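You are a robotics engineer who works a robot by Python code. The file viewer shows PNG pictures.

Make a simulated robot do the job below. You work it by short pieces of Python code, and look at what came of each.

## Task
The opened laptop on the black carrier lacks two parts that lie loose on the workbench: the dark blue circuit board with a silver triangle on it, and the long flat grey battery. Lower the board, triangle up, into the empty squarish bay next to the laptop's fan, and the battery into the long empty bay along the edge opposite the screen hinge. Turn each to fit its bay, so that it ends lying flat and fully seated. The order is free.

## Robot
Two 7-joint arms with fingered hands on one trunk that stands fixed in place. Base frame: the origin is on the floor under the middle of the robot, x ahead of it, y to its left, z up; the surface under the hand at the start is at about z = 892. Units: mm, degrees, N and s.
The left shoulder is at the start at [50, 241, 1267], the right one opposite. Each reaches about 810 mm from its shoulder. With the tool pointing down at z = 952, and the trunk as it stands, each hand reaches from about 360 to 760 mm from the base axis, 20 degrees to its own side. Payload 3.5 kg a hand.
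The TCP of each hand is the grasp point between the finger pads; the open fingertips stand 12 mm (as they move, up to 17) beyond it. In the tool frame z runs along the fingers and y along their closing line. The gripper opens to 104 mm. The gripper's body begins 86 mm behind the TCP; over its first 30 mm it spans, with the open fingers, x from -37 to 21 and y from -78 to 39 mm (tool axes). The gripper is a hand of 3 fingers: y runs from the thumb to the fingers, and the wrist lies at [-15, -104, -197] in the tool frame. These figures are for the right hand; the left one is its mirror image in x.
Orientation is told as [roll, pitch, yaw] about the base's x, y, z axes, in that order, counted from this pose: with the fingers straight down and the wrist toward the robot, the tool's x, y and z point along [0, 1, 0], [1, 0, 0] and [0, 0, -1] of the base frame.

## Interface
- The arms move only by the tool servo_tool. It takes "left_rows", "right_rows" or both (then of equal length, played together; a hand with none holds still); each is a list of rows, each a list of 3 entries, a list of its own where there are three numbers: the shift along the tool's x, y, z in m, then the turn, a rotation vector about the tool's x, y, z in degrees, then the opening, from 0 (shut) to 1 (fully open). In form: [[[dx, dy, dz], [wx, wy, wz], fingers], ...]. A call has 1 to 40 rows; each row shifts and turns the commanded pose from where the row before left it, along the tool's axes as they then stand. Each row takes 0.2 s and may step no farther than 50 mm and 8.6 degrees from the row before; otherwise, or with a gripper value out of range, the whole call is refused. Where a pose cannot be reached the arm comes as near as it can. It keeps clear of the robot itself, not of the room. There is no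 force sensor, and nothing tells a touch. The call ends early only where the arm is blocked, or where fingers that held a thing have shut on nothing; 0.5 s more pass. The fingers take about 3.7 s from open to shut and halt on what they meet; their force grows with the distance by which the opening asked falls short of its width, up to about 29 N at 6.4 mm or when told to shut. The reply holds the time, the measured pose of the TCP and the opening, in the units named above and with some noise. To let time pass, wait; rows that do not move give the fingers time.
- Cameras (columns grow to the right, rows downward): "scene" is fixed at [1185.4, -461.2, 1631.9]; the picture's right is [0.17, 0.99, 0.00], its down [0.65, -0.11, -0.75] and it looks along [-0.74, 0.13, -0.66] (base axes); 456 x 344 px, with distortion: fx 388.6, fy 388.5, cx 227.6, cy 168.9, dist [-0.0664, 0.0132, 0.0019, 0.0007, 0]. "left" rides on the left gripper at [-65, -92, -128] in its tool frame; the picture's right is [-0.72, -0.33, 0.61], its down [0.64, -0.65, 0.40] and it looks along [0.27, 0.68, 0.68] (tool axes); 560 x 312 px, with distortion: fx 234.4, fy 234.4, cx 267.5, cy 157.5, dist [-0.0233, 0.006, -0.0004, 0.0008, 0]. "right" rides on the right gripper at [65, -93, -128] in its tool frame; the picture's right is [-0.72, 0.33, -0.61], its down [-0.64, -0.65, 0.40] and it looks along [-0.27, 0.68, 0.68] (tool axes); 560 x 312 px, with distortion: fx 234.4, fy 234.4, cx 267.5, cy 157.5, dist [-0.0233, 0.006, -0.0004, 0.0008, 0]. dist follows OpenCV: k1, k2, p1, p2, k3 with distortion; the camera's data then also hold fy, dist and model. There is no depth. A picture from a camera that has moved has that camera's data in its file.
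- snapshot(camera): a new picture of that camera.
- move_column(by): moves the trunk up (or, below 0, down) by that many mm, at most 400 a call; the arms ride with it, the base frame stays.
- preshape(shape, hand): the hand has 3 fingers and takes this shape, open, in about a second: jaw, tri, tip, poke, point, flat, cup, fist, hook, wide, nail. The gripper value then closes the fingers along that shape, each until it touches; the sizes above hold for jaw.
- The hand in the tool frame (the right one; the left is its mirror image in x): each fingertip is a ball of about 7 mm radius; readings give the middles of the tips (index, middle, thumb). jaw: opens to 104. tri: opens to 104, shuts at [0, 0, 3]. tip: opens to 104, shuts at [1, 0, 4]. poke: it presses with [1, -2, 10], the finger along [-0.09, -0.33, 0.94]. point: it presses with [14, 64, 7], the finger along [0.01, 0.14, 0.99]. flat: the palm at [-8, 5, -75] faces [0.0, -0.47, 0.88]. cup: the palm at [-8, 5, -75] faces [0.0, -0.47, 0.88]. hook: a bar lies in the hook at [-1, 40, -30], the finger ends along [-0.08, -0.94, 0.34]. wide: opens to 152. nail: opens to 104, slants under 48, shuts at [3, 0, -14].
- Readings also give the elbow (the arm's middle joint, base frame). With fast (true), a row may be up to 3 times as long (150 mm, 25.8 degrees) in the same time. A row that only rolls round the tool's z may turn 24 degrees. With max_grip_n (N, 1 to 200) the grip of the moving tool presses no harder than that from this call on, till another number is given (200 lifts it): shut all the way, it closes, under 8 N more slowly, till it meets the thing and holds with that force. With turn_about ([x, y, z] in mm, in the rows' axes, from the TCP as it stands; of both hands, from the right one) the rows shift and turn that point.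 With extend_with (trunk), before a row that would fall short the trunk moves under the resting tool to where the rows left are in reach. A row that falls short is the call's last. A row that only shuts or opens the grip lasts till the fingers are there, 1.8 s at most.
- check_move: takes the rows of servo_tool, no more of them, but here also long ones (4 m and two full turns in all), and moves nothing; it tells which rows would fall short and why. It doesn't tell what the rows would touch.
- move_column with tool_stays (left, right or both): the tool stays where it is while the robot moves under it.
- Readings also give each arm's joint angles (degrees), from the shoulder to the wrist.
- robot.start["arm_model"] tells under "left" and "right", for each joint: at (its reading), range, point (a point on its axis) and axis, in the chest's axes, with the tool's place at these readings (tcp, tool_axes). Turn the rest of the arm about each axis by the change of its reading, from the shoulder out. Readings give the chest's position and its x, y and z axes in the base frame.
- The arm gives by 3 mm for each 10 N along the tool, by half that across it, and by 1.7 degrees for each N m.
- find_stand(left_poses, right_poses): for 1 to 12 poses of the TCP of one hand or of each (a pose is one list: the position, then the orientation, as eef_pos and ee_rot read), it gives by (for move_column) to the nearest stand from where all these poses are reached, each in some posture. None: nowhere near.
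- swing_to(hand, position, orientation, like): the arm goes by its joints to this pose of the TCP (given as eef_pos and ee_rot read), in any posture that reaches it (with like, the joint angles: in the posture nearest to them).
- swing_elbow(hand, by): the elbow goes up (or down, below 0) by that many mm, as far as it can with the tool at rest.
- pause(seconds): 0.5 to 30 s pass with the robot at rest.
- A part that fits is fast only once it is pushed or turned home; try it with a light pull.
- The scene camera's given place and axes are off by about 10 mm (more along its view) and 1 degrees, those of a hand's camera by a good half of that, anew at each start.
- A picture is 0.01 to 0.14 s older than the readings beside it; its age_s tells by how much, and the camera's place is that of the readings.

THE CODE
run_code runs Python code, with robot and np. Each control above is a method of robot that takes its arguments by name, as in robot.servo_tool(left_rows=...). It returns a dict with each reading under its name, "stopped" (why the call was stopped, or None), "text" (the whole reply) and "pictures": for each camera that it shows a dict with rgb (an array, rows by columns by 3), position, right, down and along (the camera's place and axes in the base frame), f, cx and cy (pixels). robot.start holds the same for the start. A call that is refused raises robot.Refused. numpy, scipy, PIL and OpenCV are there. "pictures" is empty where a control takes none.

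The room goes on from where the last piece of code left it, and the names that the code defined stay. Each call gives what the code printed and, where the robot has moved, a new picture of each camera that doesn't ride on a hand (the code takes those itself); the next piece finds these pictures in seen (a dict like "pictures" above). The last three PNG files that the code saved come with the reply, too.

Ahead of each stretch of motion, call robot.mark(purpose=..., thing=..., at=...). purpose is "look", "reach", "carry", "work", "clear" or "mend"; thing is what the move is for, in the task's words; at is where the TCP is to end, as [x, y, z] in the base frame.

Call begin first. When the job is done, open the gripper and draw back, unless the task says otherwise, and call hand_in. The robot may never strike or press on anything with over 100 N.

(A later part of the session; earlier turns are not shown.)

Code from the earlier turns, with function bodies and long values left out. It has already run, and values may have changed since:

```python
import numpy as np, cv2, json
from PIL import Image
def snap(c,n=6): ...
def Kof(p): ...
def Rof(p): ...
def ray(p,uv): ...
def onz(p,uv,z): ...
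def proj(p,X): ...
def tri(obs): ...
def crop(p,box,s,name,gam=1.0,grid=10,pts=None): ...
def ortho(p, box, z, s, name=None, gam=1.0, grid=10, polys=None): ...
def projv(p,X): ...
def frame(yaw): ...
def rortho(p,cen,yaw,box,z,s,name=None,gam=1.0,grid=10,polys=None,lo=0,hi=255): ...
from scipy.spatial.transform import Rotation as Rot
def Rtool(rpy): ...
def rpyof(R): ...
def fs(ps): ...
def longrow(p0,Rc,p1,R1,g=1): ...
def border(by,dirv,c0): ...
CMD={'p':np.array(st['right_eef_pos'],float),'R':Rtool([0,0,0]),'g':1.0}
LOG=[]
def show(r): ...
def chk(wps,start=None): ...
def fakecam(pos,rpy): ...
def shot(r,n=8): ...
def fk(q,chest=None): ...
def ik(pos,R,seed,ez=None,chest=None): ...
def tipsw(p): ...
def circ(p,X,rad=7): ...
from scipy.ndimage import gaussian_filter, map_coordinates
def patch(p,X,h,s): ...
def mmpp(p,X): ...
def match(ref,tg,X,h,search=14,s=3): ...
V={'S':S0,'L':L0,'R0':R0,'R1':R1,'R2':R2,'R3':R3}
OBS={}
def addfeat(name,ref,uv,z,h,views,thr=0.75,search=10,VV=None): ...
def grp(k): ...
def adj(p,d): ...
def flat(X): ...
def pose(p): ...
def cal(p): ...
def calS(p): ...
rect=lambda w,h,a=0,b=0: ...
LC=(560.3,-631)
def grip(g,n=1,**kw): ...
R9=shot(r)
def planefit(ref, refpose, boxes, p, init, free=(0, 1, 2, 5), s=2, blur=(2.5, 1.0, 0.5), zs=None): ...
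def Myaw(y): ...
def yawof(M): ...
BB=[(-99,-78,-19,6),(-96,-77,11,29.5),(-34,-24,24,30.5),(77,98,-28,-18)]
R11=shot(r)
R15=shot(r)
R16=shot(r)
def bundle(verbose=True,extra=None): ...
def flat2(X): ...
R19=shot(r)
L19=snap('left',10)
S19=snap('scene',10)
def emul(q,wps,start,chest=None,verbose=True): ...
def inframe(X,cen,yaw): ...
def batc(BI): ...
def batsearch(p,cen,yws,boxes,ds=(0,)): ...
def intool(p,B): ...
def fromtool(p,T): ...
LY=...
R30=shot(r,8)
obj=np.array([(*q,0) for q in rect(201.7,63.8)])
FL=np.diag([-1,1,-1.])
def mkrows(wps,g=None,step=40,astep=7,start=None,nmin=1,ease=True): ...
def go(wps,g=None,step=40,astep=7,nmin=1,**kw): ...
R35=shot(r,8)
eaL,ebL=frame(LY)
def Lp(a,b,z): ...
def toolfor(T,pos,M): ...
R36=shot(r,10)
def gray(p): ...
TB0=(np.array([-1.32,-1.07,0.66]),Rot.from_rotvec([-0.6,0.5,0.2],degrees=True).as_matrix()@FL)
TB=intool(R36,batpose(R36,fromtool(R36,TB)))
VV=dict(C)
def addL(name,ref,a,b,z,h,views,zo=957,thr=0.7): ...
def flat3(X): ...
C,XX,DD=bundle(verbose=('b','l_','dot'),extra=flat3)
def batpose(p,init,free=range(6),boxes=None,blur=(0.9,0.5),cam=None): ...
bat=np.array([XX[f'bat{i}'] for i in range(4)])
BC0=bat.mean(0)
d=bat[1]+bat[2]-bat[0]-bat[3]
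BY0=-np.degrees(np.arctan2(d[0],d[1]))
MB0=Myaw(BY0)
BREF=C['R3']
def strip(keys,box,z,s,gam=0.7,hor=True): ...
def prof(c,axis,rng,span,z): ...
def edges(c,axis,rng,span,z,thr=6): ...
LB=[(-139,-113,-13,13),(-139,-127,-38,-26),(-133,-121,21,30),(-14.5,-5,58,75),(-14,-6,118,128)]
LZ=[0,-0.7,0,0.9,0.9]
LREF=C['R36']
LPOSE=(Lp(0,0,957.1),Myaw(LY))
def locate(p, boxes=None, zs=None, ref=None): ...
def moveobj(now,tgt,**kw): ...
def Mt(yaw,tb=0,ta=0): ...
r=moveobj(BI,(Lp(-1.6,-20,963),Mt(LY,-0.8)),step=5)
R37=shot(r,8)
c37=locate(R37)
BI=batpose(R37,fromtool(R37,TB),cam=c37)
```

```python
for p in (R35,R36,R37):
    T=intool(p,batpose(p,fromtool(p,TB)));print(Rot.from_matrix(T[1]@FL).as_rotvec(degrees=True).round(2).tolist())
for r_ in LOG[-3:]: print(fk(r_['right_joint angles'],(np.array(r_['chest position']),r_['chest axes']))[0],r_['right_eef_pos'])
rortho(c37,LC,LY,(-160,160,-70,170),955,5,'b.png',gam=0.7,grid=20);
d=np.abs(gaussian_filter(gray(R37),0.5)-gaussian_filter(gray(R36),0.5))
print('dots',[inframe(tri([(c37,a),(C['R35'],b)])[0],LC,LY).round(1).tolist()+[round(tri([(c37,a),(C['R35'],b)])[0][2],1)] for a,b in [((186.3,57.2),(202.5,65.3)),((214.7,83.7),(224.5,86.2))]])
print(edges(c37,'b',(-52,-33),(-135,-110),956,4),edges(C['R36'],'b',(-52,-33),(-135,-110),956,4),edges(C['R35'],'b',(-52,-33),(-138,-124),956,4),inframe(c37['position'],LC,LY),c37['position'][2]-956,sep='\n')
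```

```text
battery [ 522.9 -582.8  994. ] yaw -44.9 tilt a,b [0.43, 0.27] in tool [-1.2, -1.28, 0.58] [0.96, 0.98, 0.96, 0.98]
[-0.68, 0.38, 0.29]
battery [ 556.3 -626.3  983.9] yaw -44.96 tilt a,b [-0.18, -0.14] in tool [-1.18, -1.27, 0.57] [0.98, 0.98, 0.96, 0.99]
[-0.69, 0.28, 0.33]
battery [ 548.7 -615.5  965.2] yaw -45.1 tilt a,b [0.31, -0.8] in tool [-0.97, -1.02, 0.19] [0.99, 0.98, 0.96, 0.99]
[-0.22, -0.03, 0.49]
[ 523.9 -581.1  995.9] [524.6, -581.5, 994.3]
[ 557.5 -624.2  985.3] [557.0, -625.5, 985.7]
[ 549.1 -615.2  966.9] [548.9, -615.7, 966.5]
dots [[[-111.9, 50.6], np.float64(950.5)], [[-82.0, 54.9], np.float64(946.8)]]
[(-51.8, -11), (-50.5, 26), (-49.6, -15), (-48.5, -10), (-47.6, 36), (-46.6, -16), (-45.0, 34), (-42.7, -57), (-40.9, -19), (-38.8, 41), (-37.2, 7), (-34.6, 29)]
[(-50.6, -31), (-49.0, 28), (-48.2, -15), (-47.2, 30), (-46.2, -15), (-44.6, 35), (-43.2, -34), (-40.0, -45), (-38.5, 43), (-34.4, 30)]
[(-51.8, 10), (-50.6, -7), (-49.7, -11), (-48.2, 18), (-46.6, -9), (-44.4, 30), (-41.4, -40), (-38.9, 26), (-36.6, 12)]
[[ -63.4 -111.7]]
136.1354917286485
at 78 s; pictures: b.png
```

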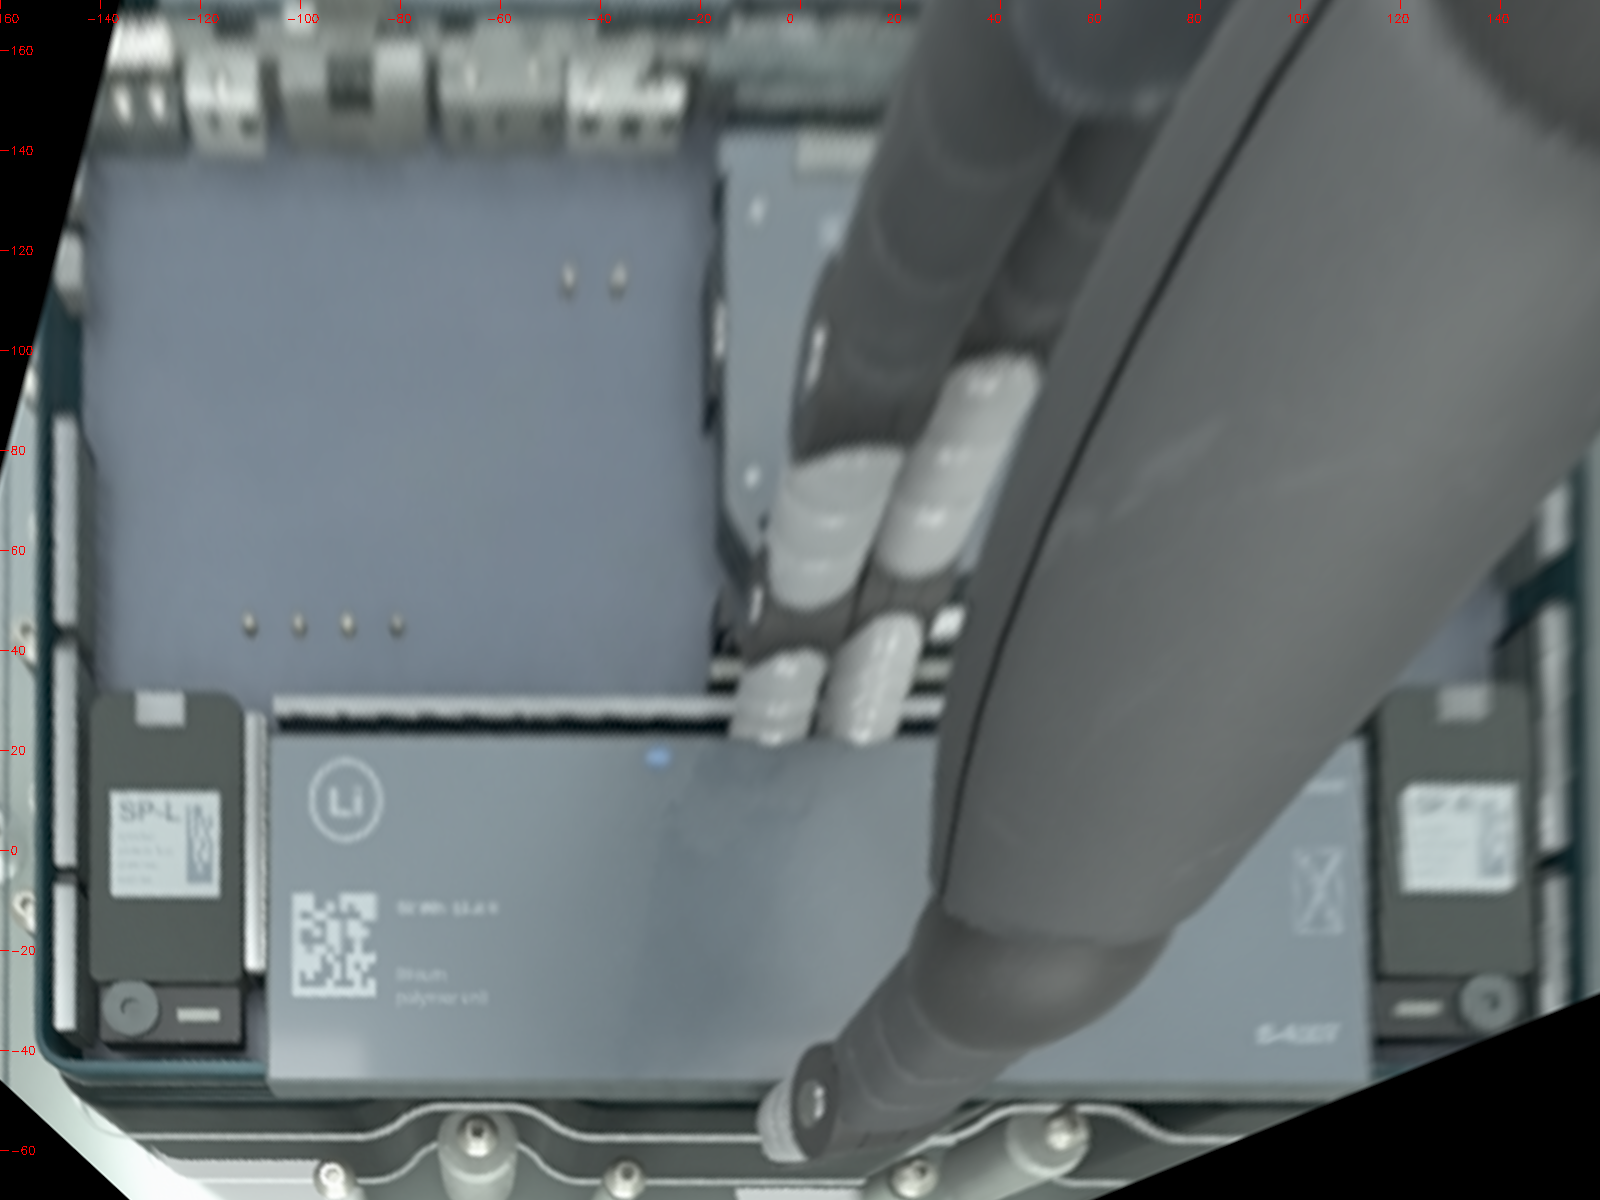

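```python
piv=Lp(-2,-45,961);D=Rot.from_rotvec(-2.4*eaL,degrees=True).as_matrix()
r=go([(piv+D@(CMD['p']-piv)+[0,0,1.0],D@CMD['R'])],nmin=3)
r=grip(0.645,2)
R38=shot(r,8);c38=locate(R38)
def batpnp(c,uv):
    ok,rv,tv=cv2.solvePnP(obj,np.array(uv,float),Kof(c),np.array(c['dist'],float),flags=cv2.SOLVEPNP_IPPE)
    return (c['position']+Rof(c).T@tv.ravel(),Rof(c).T@cv2.Rodrigues(rv)[0])
def batbest(p,c,inits):
    res=[planefit(BREF,(BC0,MB0),BB,c,i,range(6),s=1,blur=(1.5,0.7)) for i in inits]
    b=max(res,key=lambda x:sum(x[2]));B=batpose(p,b[:2],cam=c);print(inframe(B[0],LC,LY),np.c_[inframe(batc(B),LC,LY),batc(B)[:,2]].round(1).tolist());return B
BI=batbest(R38,c38,[(Lp(-2.3,-19.5,z),Mt(LY,t)) for z,t in [(961.3,-10),(962.5,-7),(964.5,-3)]])
crop(R38,(0,0,400,312),4,'a.png',grid=20,gam=0.8)
print(np.c_[inframe(tipsw(R38),LC,LY),tipsw(R38)[:,2]])
```

```text
t 79.1 stopped None | pos [548.9, -615.5, 966.4] rot [-0.3, 3.5, -44.8] w 59.5 
 tips [[6.5, 35.7, 3.7], [-11.9, 36.8, 4.0], [0.1, -39.7, 3.0]] 
 q [99.2, 75.3, -60.5, 75.8, 59.8, -87.1, 39.2] elbow [216.1, -526.1, 1065.1] chest [95.0, 0.7, 1069.1]
 cmd [ 549.6 -614.8  964.2] [ -0.6   3.7 -44.6]
t 80.1 stopped None | pos [548.0, -613.5, 965.1] rot [-0.3, 3.3, -44.6] w 67.3 
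 tips [[6.0, 37.6, 3.6], [-12.1, 38.5, 4.3], [0.4, -43.3, 2.0]] 
 q [99.1, 75.5, -60.5, 76.3, 59.8, -87.0, 39.5] elbow [216.1, -526.8, 1067.2] chest [94.9, 0.9, 1069.1]
camera shift [0.49, 0.0, 0.26] [1.0, 0.99, 1.0, 0.66, 0.98]
battery [ 547.6 -614.9  962.5] yaw -45.0 tilt a,b [0.09, -9.44] in tool [-1.45, -2.27, 3.29] [0.99, 0.98, 0.97, 0.98]
[[ -2.5 -20.3]] [[-103.4, -51.7, 967.6], [98.3, -52.0, 967.9], [98.4, 11.0, 957.4], [-103.3, 11.3, 957.1]]
[[-10.2  19.4 959.8]
 [  7.9  20.4 959.1]
 [ -4.  -61.2 966.2]]
at 80 s; pictures: scene, a.png
```

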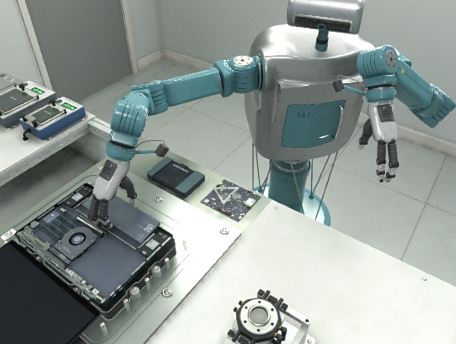

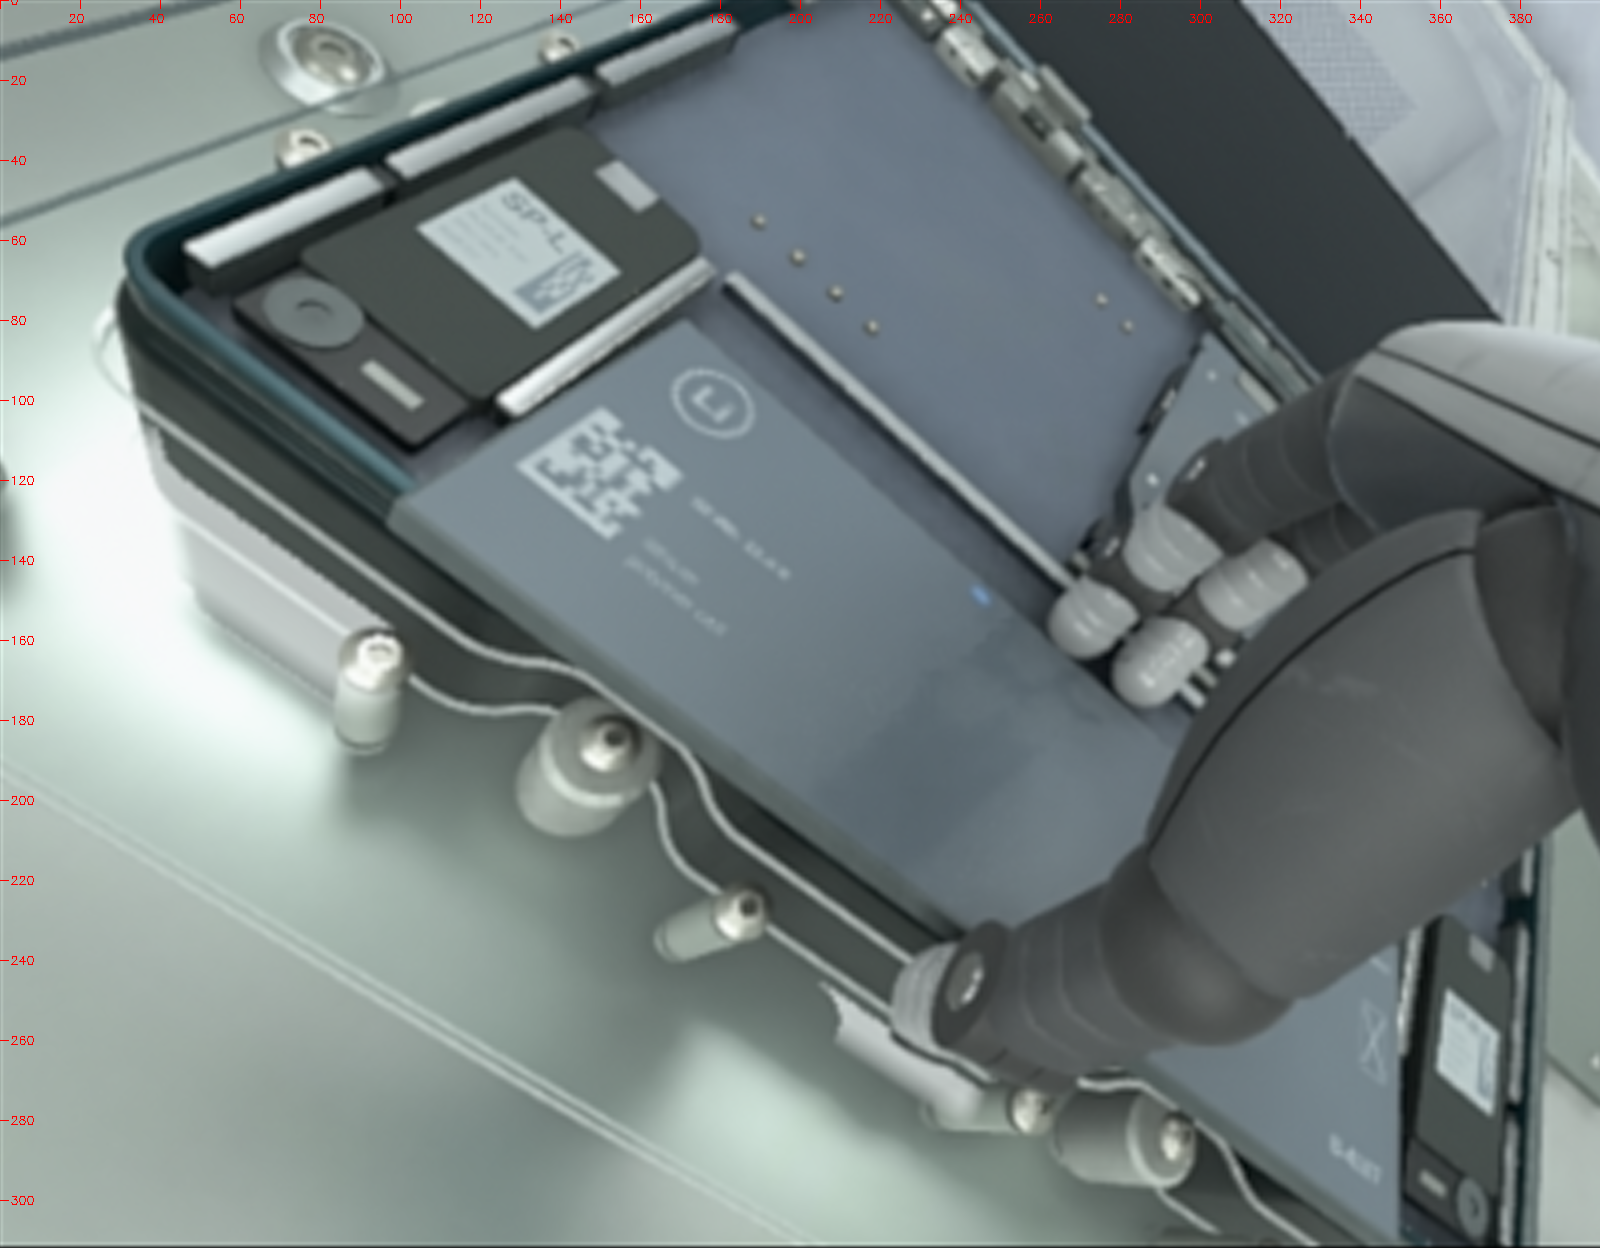

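```python
a0,b0=inframe(CMD['p'],LC,LY)[0];print(a0,b0,inframe(pose(R38)[0],LC,LY))
robot.mark(purpose='work',thing='the long flat grey battery',at=[float(x) for x in Lp(a0+1.5,b0+13.5,972)])
r=go([(Lp(a0+1,b0,971.8),(0,-1.8,-44.8))],step=4,astep=2.5)
r=go([(Lp(a0+1.5,b0+13.5,971.8),(0,-1.8,-44.8))],step=3)
R39=shot(r,8);c39=locate(R39,LB[:3]+LB[4:],LZ[:3]+LZ[4:])
BI=batbest(R39,c39,[(Lp(-2.3,b,z),Mt(LY,t)) for b,z,t in [(-9,957.3,0),(-11,957.3,0),(-7,957.3,0),(-9,962,-8)]])
crop(R39,(0,0,400,312),4,'a.png',grid=20,gam=0.8)
print(np.c_[inframe(tipsw(R39),LC,LY),tipsw(R39)[:,2]])
```

```text
-3.9227468729599684 -18.996573350931712 [[ -4.  -17.9]]
t 81.2 stopped None | pos [547.2, -615.8, 972.2] rot [0.0, -1.9, -44.6] w 68.7 
 tips [[6.2, 41.4, 4.5], [-11.1, 41.0, 3.1], [-0.1, -42.2, 3.4]] 
 q [97.5, 78.9, -60.4, 82.8, 57.8, -83.8, 43.4] elbow [197.3, -531.2, 1070.0] chest [95.0, 0.6, 1069.1]
 cmd [ 548.9 -615.5  971.8] [  0.   -1.8 -44.8]
t 83.1 stopped None | pos [557.8, -626.5, 971.1] rot [-0.1, -1.8, -44.6] w 68.7 
 tips [[6.2, 41.4, 4.5], [-11.1, 41.0, 3.1], [-0.1, -42.2, 3.4]] 
 q [98.0, 76.7, -60.1, 78.0, 57.1, -82.9, 40.6] elbow [208.4, -527.3, 1064.1] chest [95.1, 0.6, 1069.0]
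 cmd [ 558.1 -625.4  971.8] [  0.   -1.8 -44.8]
camera shift [-0.08, 0.2, 0.43] [1.0, 0.99, 1.0, 0.98]
battery [ 554.5 -621.7  956.9] yaw -44.98 tilt a,b [0.19, 0.0] in tool [-0.28, -6.1, 14.48] [0.97, 0.98, 0.98, 0.99]
[[ -2.5 -10.7]] [[-103.4, -42.4, 956.6], [98.3, -42.7, 957.3], [98.3, 21.1, 957.3], [-103.4, 21.4, 956.6]]
[[ -9.3  36.5 968.3]
 [  8.   36.2 969.7]
 [ -2.5 -47.1 966.9]]
at 83 s; pictures: scene, a.png
```

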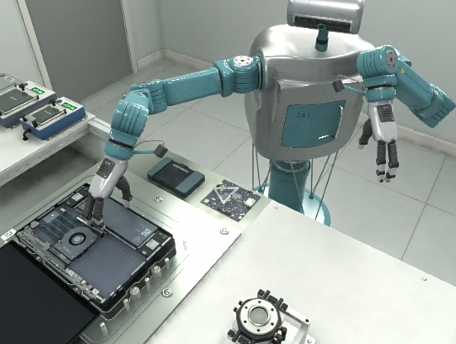

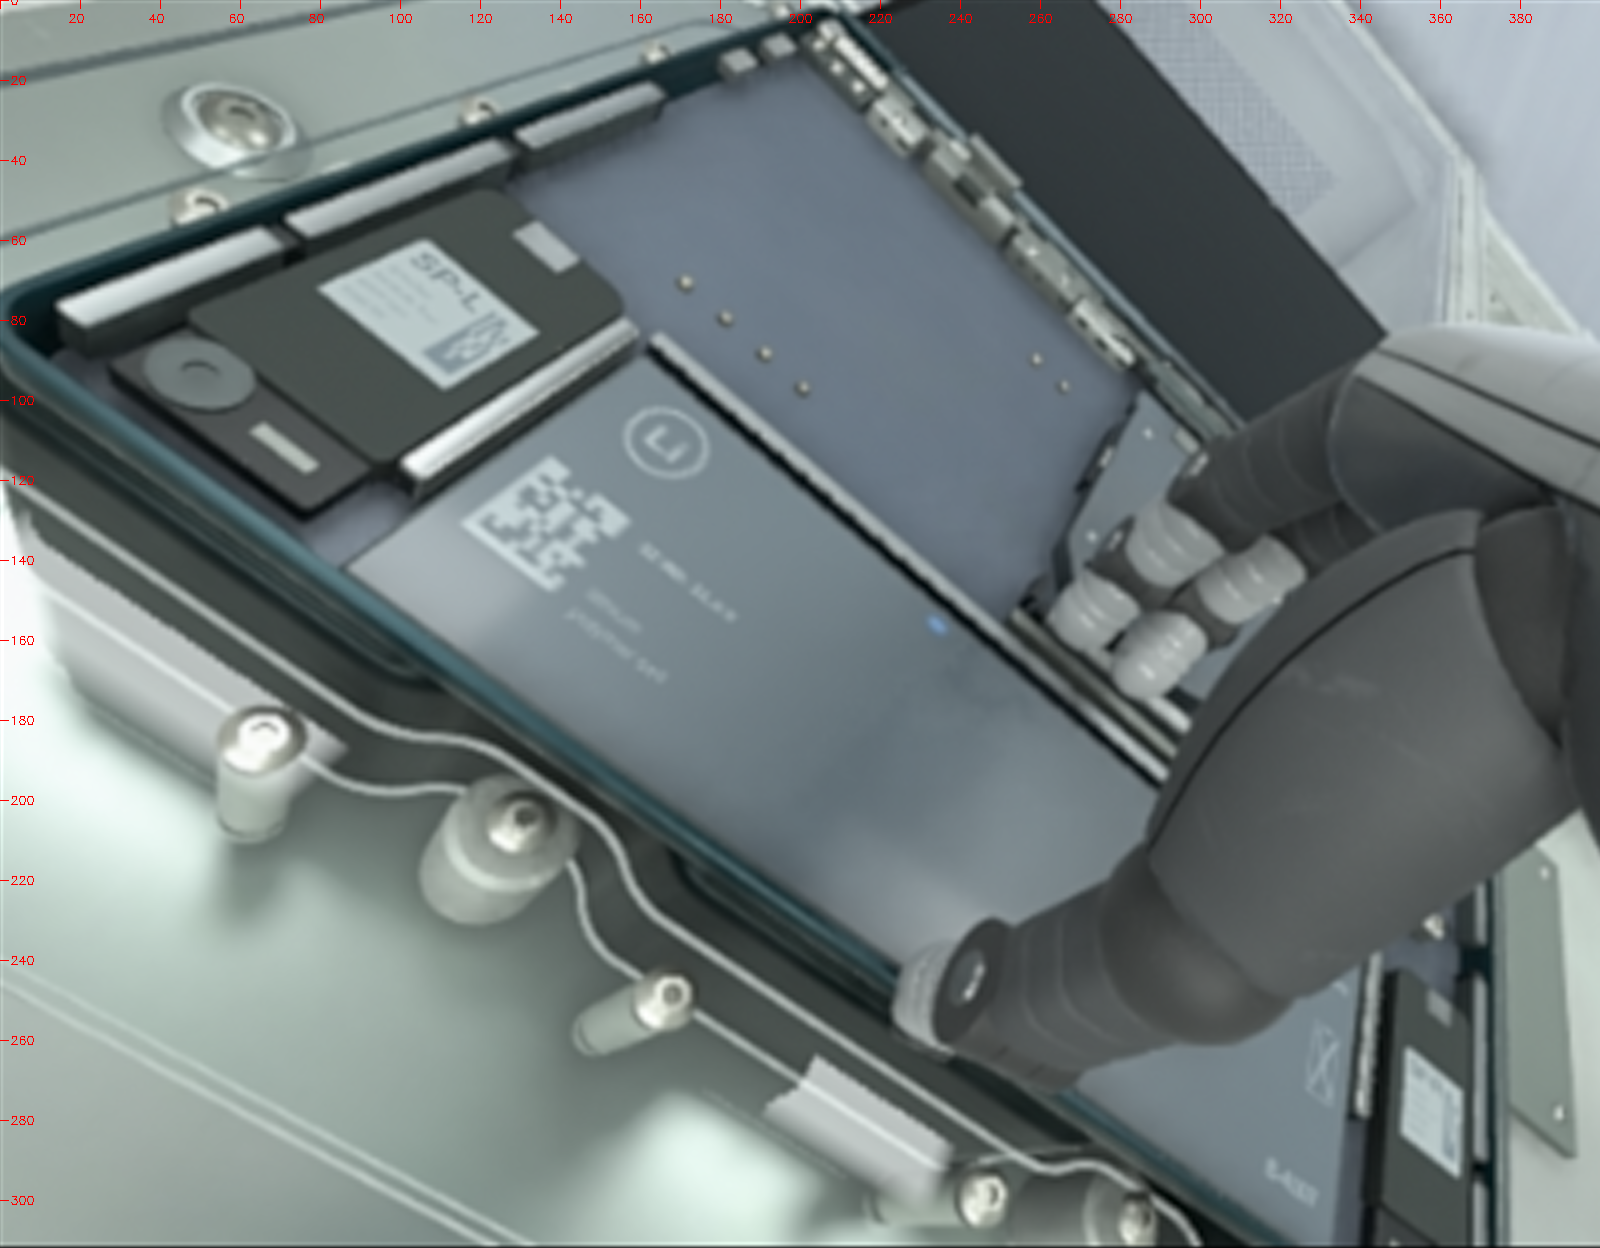

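```python
BATF=BI
brd=np.array([XX[f'brd{i}'] for i in range(4)]);PC0=brd.mean(0);d=brd[1]+brd[2]-brd[0]-brd[3];PY0=-np.degrees(np.arctan2(d[0],d[1]));print(PC0,PY0,np.linalg.norm(brd-np.roll(brd,1,0),axis=1))
# triangle top height: match the top outline between the close view and the opposite scene view
for z in (898,899,900,901,902):
    pass
o=[rortho(C[k],PC0,PY0,(-10,70,-55,45),900,8,grid=10) for k in ('R1','S')]
Image.fromarray(np.hstack(o)).save('a.png')
o=[rortho(C[k],PC0,PY0,(-70,70,-62,62),893.1,5.5,grid=10,polys=[rect(122,109.5)]) for k in ('R1','R2')]
Image.fromarray(np.hstack(o)).save('b.png')
rortho(c39,LC,LY,(-155,0,15,165),950.2,8,'c.png',gam=0.7,grid=10)
for k in ('R0','R1','R2','S'): print(k,inframe(C[k]['position'],PC0,PY0),C[k]['position'][2]-900)
print(inframe(c39['position'],LC,LY),c39['position'][2]-950.2)
```

```text
[ 481.  -339.   893.1] -45.21484957968112 [109.3 122.3 109.8 122.5]
R0 [[ 192.9 -155.9]] 465.7844926489904
R1 [[  51.4 -112.3]] 255.6994349133388
R2 [[ -46.3 -105.3]] 264.2156528008243
S [[-421.  591.]] 727.3116019859806
[[ -61.5 -104.4]] 143.6103049369301
at 83 s; pictures: a.png, b.png, c.png
```

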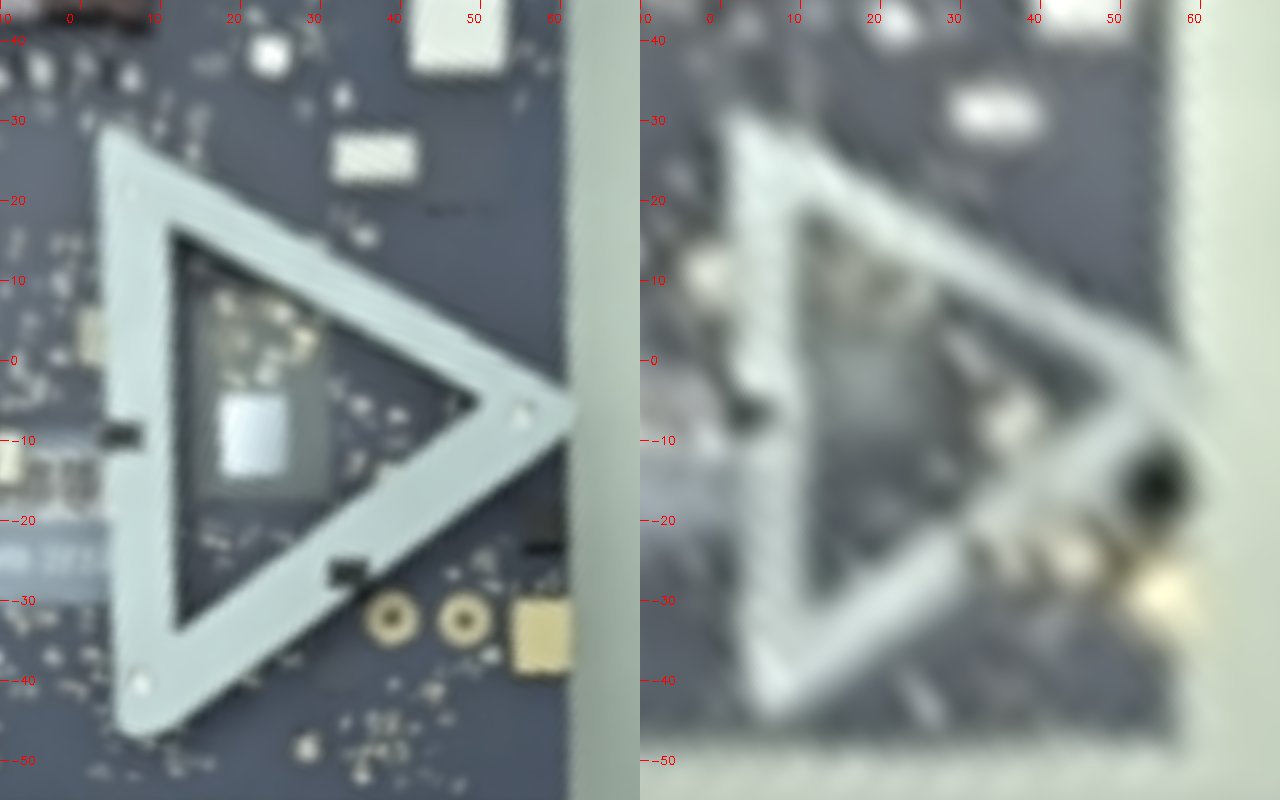

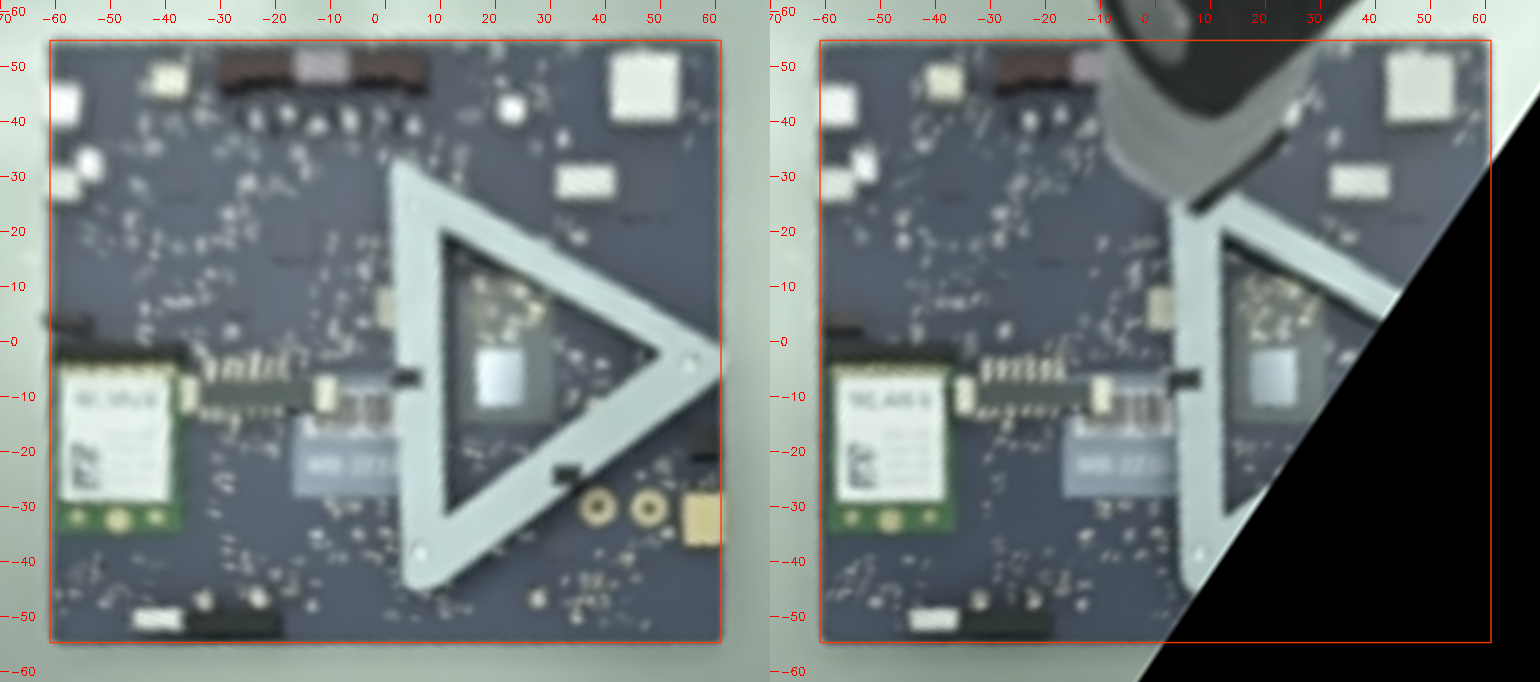

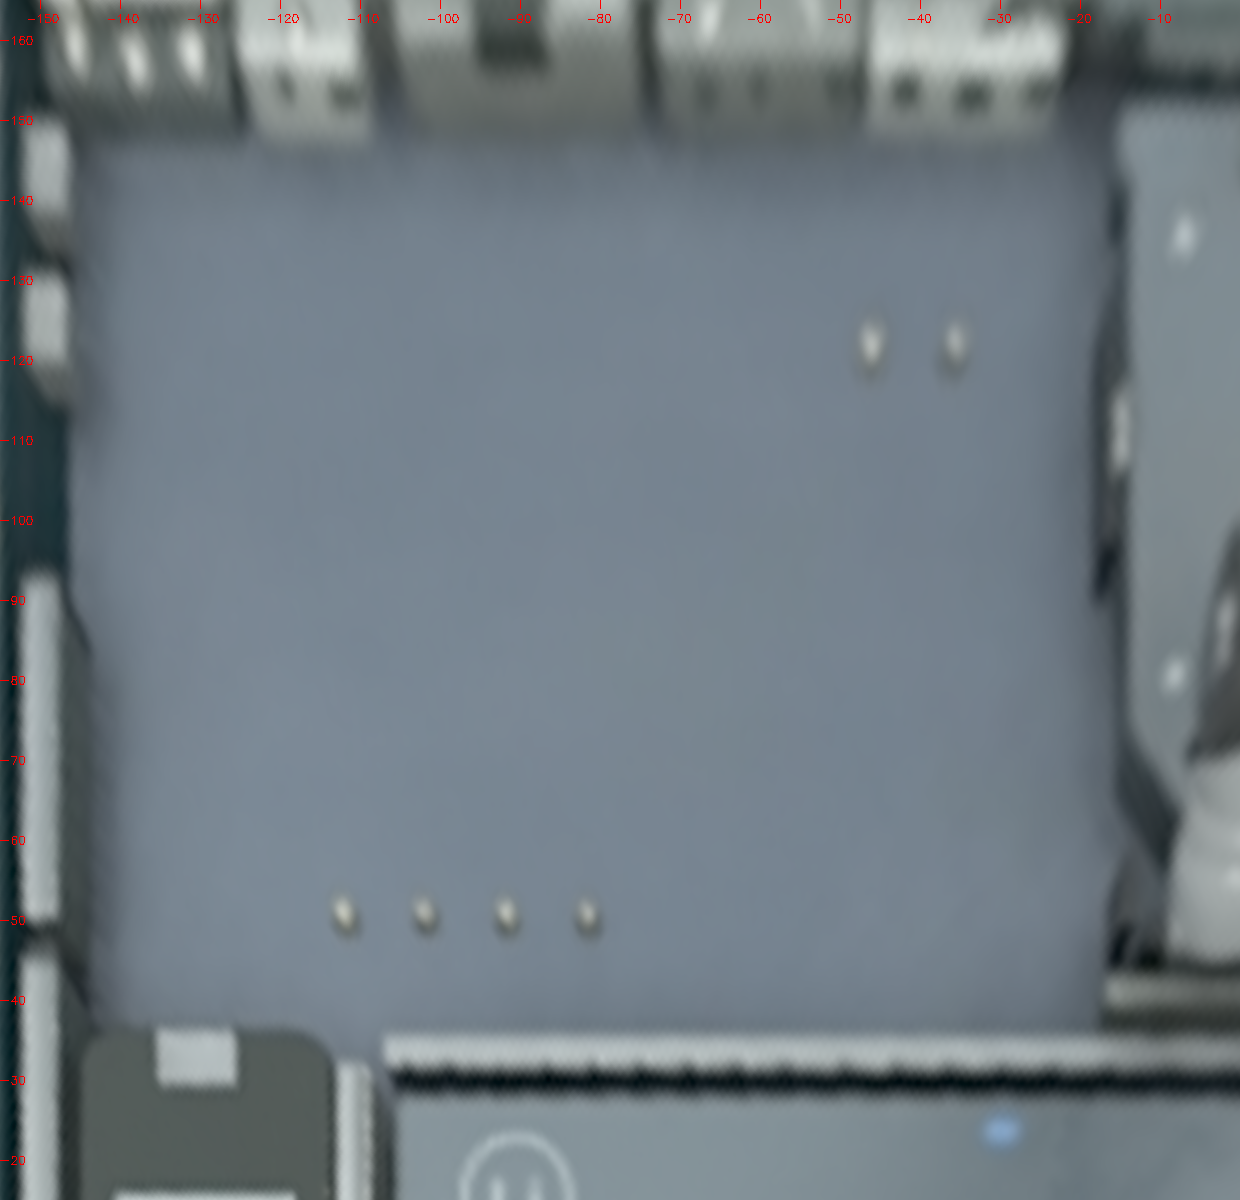

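```python
def toolray(p,uv,x):
    c=cal(p);t,R=pose(p);o=R.T@(c['position']-t);d=R.T@ray(c,[uv])[0];return o+d*(x-o[0])/d[0]
for nm,p,uv in [('thumb IP jaw',R11,(241,251)),('thumb IP 72',R15,(241.3,247.5)),('thumb IP 61',R16,(246,252)),('thumb IP shut',R19,(254.3,224.3))]:
    print(nm,p['tips'][2],[toolray(p,uv,x) for x in (9,11,13)])
print('index tip shut',[toolray(R19,(273.6,177.6),x) for x in (1,3)],'thumb tip',[toolray(R19,(267.6,200.8),x) for x in (1,3)])
print('index DIP jaw',[toolray(R9,(265,159),x) for x in (14,16)])
# two-view triangulation with the left camera
cl=adj(L19,DD[6:12]);c19=cal(R19)
B19=batpose(R19,(np.array([713,-262.7,898]),Myaw(-8.06)),blur=(2,1,.5))
dotW=B19[0]+B19[1]@np.array([-28.8,28.4,0]);off=proj(cl,dotW)[0]-np.array([398.4,46.6]);print(off)
t,R=pose(R19)
for a,b in [((254.3,224.3),(434.5,37.5))]: pass
crop(L19,(390,0,470,60),16,'b.png',gam=0.8)
crop(S19,(265,235,315,295),16,'c.png',gam=0.8)
w=[(Lp(-10,-15,1000),(0,0,-42)),((490,-480,1000),(0,0,-25)),((441,-350,925),(0,-4,-10)),((441,-350,886),(0,-4,-10))]
CH=(np.array(r['chest position']),r['chest axes'])
emul(r['right_joint angles'],w,CMD);chk(w)
```

```text
thumb IP jaw [ -0.2 -45.7   3.2] [array([  9. , -51.7, -21.1]), array([ 11. , -53.5, -25.2]), array([ 13. , -55.2, -29.2])]
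thumb IP 72 [  0.9 -44.3   2.7] [array([  9. , -49.7, -19.9]), array([ 11. , -51.5, -24. ]), array([ 13. , -53.3, -28.1])]
thumb IP 61 [  1.2 -34.4  -3.5] [array([  9. , -53. , -26.4]), array([ 11. , -54.7, -30.3]), array([ 13. , -56.3, -34.1])]
thumb IP shut [  1. -22. -15.] [array([  9. , -36.9, -23.2]), array([ 11. , -39.2, -27.2]), array([ 13. , -41.5, -31.2])]
index tip shut [array([ 1. , 11.9, -7. ]), array([  3. ,   8.3, -11. ])] thumb tip [array([  1. , -11.2, -11.9]), array([  3. , -14. , -15.7])]
index DIP jaw [array([14. , 18.8, -8.6]), array([ 16. ,  13.8, -13.7])]
battery [ 712.9 -262.5  898.6] yaw -8.13 tilt a,b [0.06, -0.11] in tool [1.36, -0.75, 1.08] [0.99, 0.98, 0.98, 0.98]
[-0.6 -0.8]
[ 558.1 -624.8  974. ] [ 98.2  76.5 -60.   77.7  57.1 -83.   40.5] [ 210.3 -527.3 1066.3]
[ 546.8 -586.8 1000. ] [100.9  77.4 -58.2  83.9  61.6 -88.4  37.2] [ 204.8 -529.  1071.9]
[ 504.3 -509.1 1000. ] [ 99.2  85.6 -57.4 105.9  69.7 -89.9  44. ] [ 163.  -538.8 1074. ]
[ 470.6 -431.1  990.4] [ 98.9  89.5 -57.3 123.9  73.8 -88.9  52. ] [ 143.1 -541.3 1076.1]
[ 444.  -358.5  946. ] [ 95.1  91.  -61.1 140.6  69.  -82.9  62.7] [ 136.7 -541.9 1073.8]
[ 441.  -350.   888.2] [ 87.8  93.6 -69.2 144.4  56.3 -72.3  66.7] [ 124.8 -542.6 1071.1]
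[ 441. -350.  886.] [ 87.5  93.7 -69.5 144.4  55.7 -72.   66.9] [ 124.7 -542.6 1070.9]
14 right hand would fall short: row 14 (row 14: joint 4 at its end (1 is at the shoulder); short by 9.0 mm and 0.0 degrees; the last pose is in reach with the trunk moved by 50.0 mm; with extend_with the robot looks for a place from which the rows are in reach)
right fingertips at the last pose, as now bent (base frame): [[482.0, -351.0, 884.0], [479.0, -368.0, 884.0], [400.0, -343.0, 879.0]]
at 83 s; pictures: scene, b.png, c.png
```

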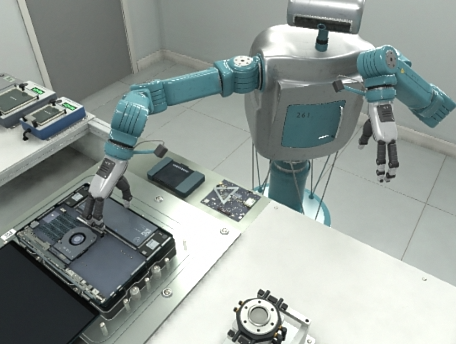

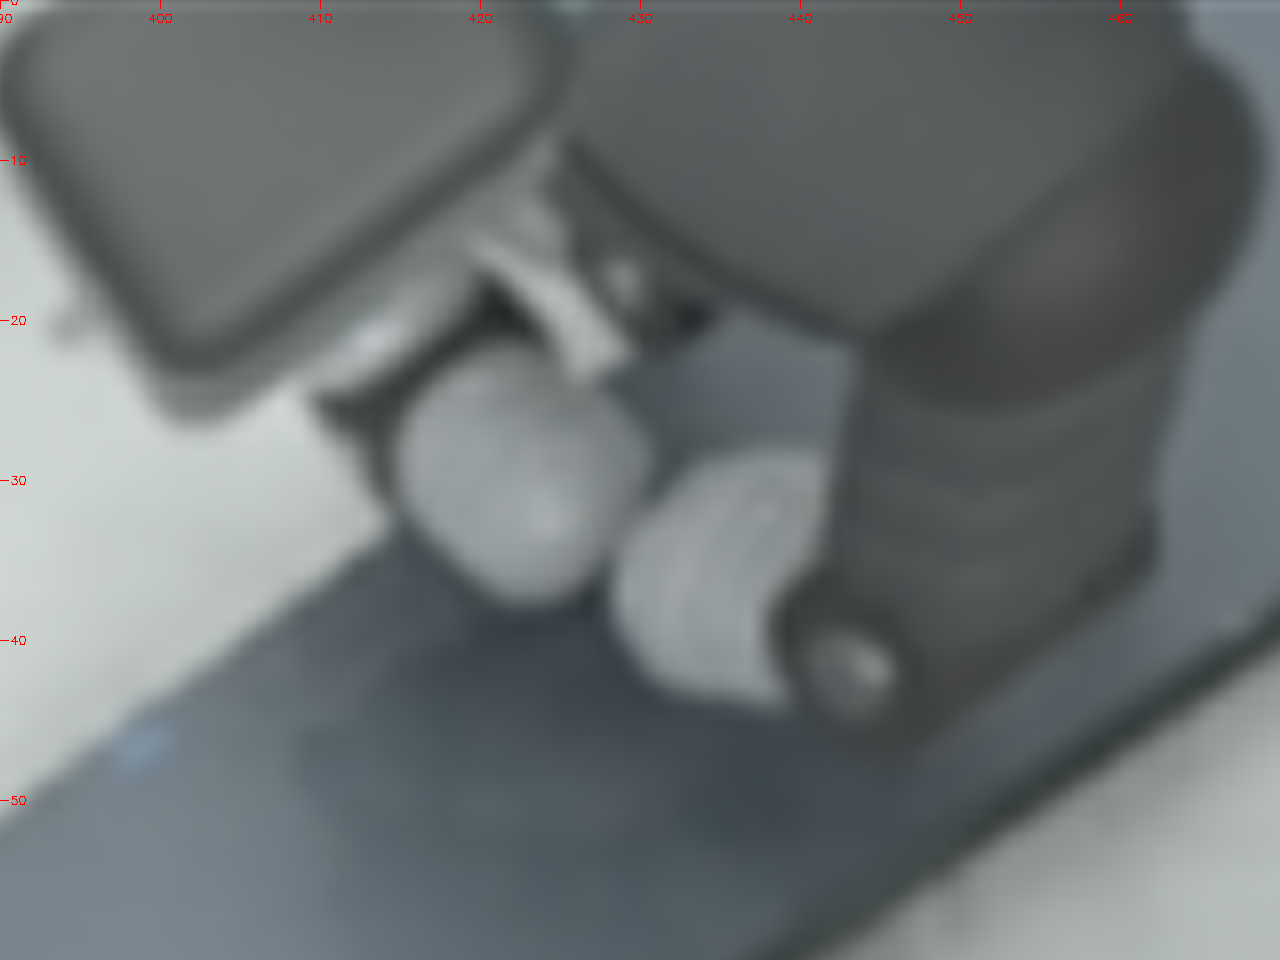

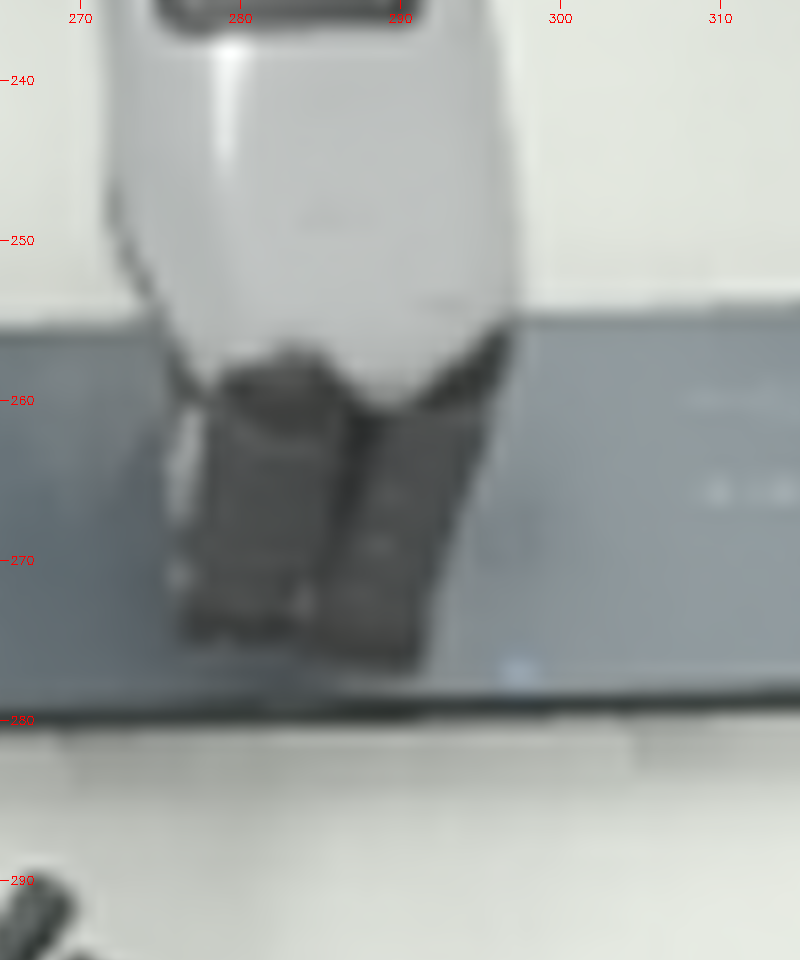

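```python
def chestat(by):
    x=np.polyval(np.polyfit([0,-200,-300],[29.7,94.7,138],2),by);pt=np.radians(4.73+(x-29.7)/65*10.53)
    return (np.array([x,0,1268+by]),[[np.cos(pt),0,-np.sin(pt)],[0,1,0],[np.sin(pt),0,np.cos(pt)]])
def column(q,st_,b0,b1,ride):
    s=dict(st_)
    for b in np.linspace(b0,b1,8)[1:]:
        p=st_['p']+([0,0,b-b0] if ride else np.zeros(3))
        q=emul(q,[(p,s['R'])],s,chestat(b),False);s=dict(s,p=p)
    return q,s
for up,de in [(80,0),(80,-45),(110,-45)]:
    print('---',up,de)
    q,s=column(r['right_joint angles'],CMD,-200,-200+up,True);ch=chestat(-200+up)
    q=ik(s['p'],s['R'],q,fk(q,ch)[2][3][2]+de,ch)[0]
    q=emul(q,[((490,-470,1020),(0,0,-25)),((441,-350,925),(0,-4,-10)),((441,-350,886),(0,-4,-10))],s,ch)
    s=dict(p=np.array([441,-350,886.]),R=Rtool((0,-4,-10)),g=0)
    q=emul(q,[((460,-370,970),(0,-8,-10)),((560,-530,985),(0,-8,-10))],s,ch,False)
    s=dict(p=np.array([560,-530,985.]),R=Rtool((0,-8,-10)),g=0)
    q,s=column(q,s,-200+up,-270,False);print('low',q,fk(q,chestat(-270))[2][3])
    q=emul(q,[((641,-647,975),(0,-8,-10)),((641,-647,944),(0,-4,-10))],s,chestat(-270),False);print('bay',q,fk(q,chestat(-270))[0],fk(q,chestat(-270))[2][3])
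```

```text
--- 80 0
[ 557.3 -623.5 1051.8] [ 96.2  70.9 -62.5  70.5  55.3 -81.5  39.1] [ 208.6 -517.  1148.3]
[ 529.1 -560.3 1045.4] [ 92.8  78.4 -62.4  90.5  60.9 -83.4  44.9] [ 171.4 -530.9 1146. ]
[ 499.  -491.3 1027.2] [ 89.9  84.1 -63.3 107.8  65.2 -81.8  50. ] [ 143.  -537.8 1146.6]
[ 469.5 -420.3  998.4] [ 86.8  87.5 -65.7 124.4  63.4 -78.   58.2] [ 126.  -540.7 1146.5]
[ 443.8 -357.1  947.7] [ 80.8  87.5 -71.2 137.4  51.8 -72.6  68.4] [ 126.2 -540.6 1139.3]
[ 441.  -350.   888.1] [ 73.2  86.6 -78.1 136.9  38.  -64.3  73.6] [ 128.6 -539.9 1128.5]
[ 441. -350.  886.] [ 73.   86.5 -78.3 136.7  37.5 -64.1  73.9] [ 128.9 -539.8 1128. ]
low [106.1  83.7 -51.   94.2  77.5 -82.2  17.3] [ 199.7 -537.8 1005.3]
bay [116.   59.4 -52.4  35.6  68.7 -77.3 -19.3] [ 641. -647.  944.] [ 313.6 -488.4 1026.6]
--- 80 -45
[ 557.3 -623.5 1051.8] [ 75.2  62.  -25.1  70.5  38.3 -91.   30.2] [ 233.7 -501.1 1102.9]
[ 529.1 -560.3 1045.4] [ 63.   68.6 -20.2  90.5  48.4 -94.5  37.1] [ 196.  -517.7 1093.2]
[ 499.  -491.3 1027.2] [ 50.5  75.  -15.4 107.8  57.6 -92.2  44.3] [ 161.2 -529.8 1096.5]
[ 469.5 -420.3  998.4] [ 37.8  81.1 -12.3 124.4  60.3 -85.1  54.3] [ 134.2 -537.5 1110.2]
[ 443.8 -357.1  947.7] [ 27.9  81.8 -15.2 137.4  50.8 -78.4  63.6] [ 126.5 -537.9 1104.5]
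[ 441.  -350.   888.1] [ 18.5  81.  -19.9 136.9  38.3 -69.2  66.7] [ 119.6 -536.9 1091.9]
[ 441. -350.  886.] [ 18.3  80.8 -20.1 136.7  37.8 -69.1  66.8] [ 119.5 -536.7 1090.8]
low [ 77.2  74.5 -12.   94.2  68.  -92.9  14. ] [ 230.8 -529.6  967.9]
bay [108.9  54.6 -26.5  35.6  49.5 -82.9 -22.8] [ 641. -647.  944.] [ 328.6 -479.  1013.1]
--- 110 -45
[ 557.3 -623.6 1081.4] [ 75.5  59.9 -25.7  67.5  36.5 -90.3  29.1] [ 234.1 -495.2 1134.5]
[ 530.7 -564.1 1063.4] [ 61.3  66.6 -20.7  87.8  46.2 -92.8  36.3] [ 194.  -513.2 1117.4]
[ 501.8 -497.8 1034.5] [ 46.7  72.9 -16.1 105.3  54.3 -89.4  44. ] [ 155.9 -526.4 1115.8]
[ 473.3 -429.7  999.4] [ 33.1  78.2 -13.4 121.1  55.6 -82.2  53.4] [ 128.5 -534.4 1124.2]
[ 445.8 -362.1  953.5] [ 24.4  77.2 -16.5 134.2  45.8 -78.2  61.9] [ 121.7 -532.8 1110.3]
[ 441.  -350.   892.3] [ 15.5  74.9 -20.9 133.2  33.6 -69.3  63.5] [ 112. -529. 1090.]
[ 441. -350.  886.] [ 15.   74.4 -21.4 132.7  32.5 -68.7  63.6] [ 111.4 -528.1 1086.8]
low [ 77.2  74.6 -12.2  94.2  68.1 -92.8  14.1] [ 230.6 -529.6  968.1]
bay [108.9  54.7 -26.6  35.6  49.6 -82.9 -22.8] [ 641. -647.  944.] [ 328.5 -479.  1013.1]
at 83 s; pictures: none, as the robot has not moved
```

```python
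robot.mark(purpose='clear',thing='the long flat grey battery',at=[558,-625,1052])
r=robot.move_column(by=80);show(r)
robot.mark(purpose='reach',thing='the dark blue circuit board with a silver triangle',at=[441,-350,887])
r=robot.swing_elbow(hand='right',by=-35);show(r)
r=robot.preshape(shape='nail',hand='right')
CH=(np.array(r['chest position']),r['chest axes'])
CMD.update(p=(np.array(r['right_eef_pos'])+fk(r['right_joint angles'])[0])/2,R=Rtool(r['right_ee_rot']),g=1.0)
w=[((490,-470,1015),(0,-2,-25)),((441,-350,930),(0,-2,-10))]
q=emul(r['right_joint angles'],w,CMD)
if q[1]<86:
    r=go(w,g=0.2,step=22,astep=5)
    R40=shot(r,10);S40=snap('scene',8);L40=snap('left',8)
    crop(R40,(0,0,560,312),3,'a.png',grid=20)
    rortho(cal(R40),PC0,PY0,(-70,70,-62,62),893.1,8,'b.png',grid=10,polys=[rect(122,109.5)])
    rortho(calS(S40),LC,LY,(-170,170,-70,180),957,4,'c.png',gam=0.7,grid=20)
```

```text
t 84.7 stopped None | pos [559.1, -625.5, 1049.4] rot [-0.1, -1.6, -45.0] w 68.0 
 tips [[6.2, 41.4, 4.5], [-11.1, 41.0, 3.1], [-0.3, -40.3, 2.9]] 
 q [76.9, 62.8, -28.2, 69.6, 39.7, -90.1, 31.1] elbow [230.6, -502.3, 1105.5] chest [65.9, -0.2, 1146.3]
t 85.8 stopped None | pos [557.6, -625.2, 1051.8] rot [0.1, -1.8, -45.0] w 68.0 
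 tips [[6.2, 41.4, 4.5], [-11.1, 41.0, 3.1], [-0.3, -40.3, 2.9]] 
 q [70.3, 50.9, -3.9, 69.6, 20.8, -96.6, 19.6] elbow [263.1, -472.9, 1076.4] chest [64.5, 0.3, 1148.5]
[ 557.  -623.3 1051.7] [ 69.9  51.   -3.9  70.4  21.  -97.   19.8] [ 263.7 -473.4 1072.9]
[ 532.9 -569.2 1045. ] [  58.1   51.6    2.6   88.7   27.3 -104.3   22.3] [ 241.4 -477.5 1041.1]
[ 505.9 -507.2 1028.2] [  47.    49.7    8.9  105.6   32.8 -109.5   24.5] [ 221.4 -473.2 1008.3]
[ 481.2 -449.  1005.8] [  38.6   46.2   12.2  119.    36.1 -112.5   26.2] [ 206.  -461.9  978.3]
[ 458.6 -394.1  969.7] [  29.8   41.6   12.5  130.    36.2 -111.8   27.6] [ 184.5 -445.2  945.7]
[ 441.6 -351.4  931.4] [  21.5   37.9   10.2  136.7   33.6 -107.8   27.5] [ 157.7 -429.3  919.9]
[ 441. -350.  930.] [  21.2   37.7   10.1  136.9   33.5 -107.6   27.5] [ 156.7 -428.7  919.1]
t 91.0 stopped None | pos [440.6, -351.4, 930.5] rot [-0.1, -2.0, -9.8] w 20.9 
 tips [[2.7, 16.7, -14.2], [-8.8, -4.1, -46.9], [2.3, -18.0, -15.8]] 
 q [17.8, 56.3, 3.7, 137.2, 43.0, -95.4, 43.4] elbow [134.9, -490.7, 983.7] chest [64.8, 0.3, 1148.1]
 cmd [ 441. -350.  930.] [  0.  -2. -10.]
at 91 s; pictures: scene, a.png, b.png, c.png
```

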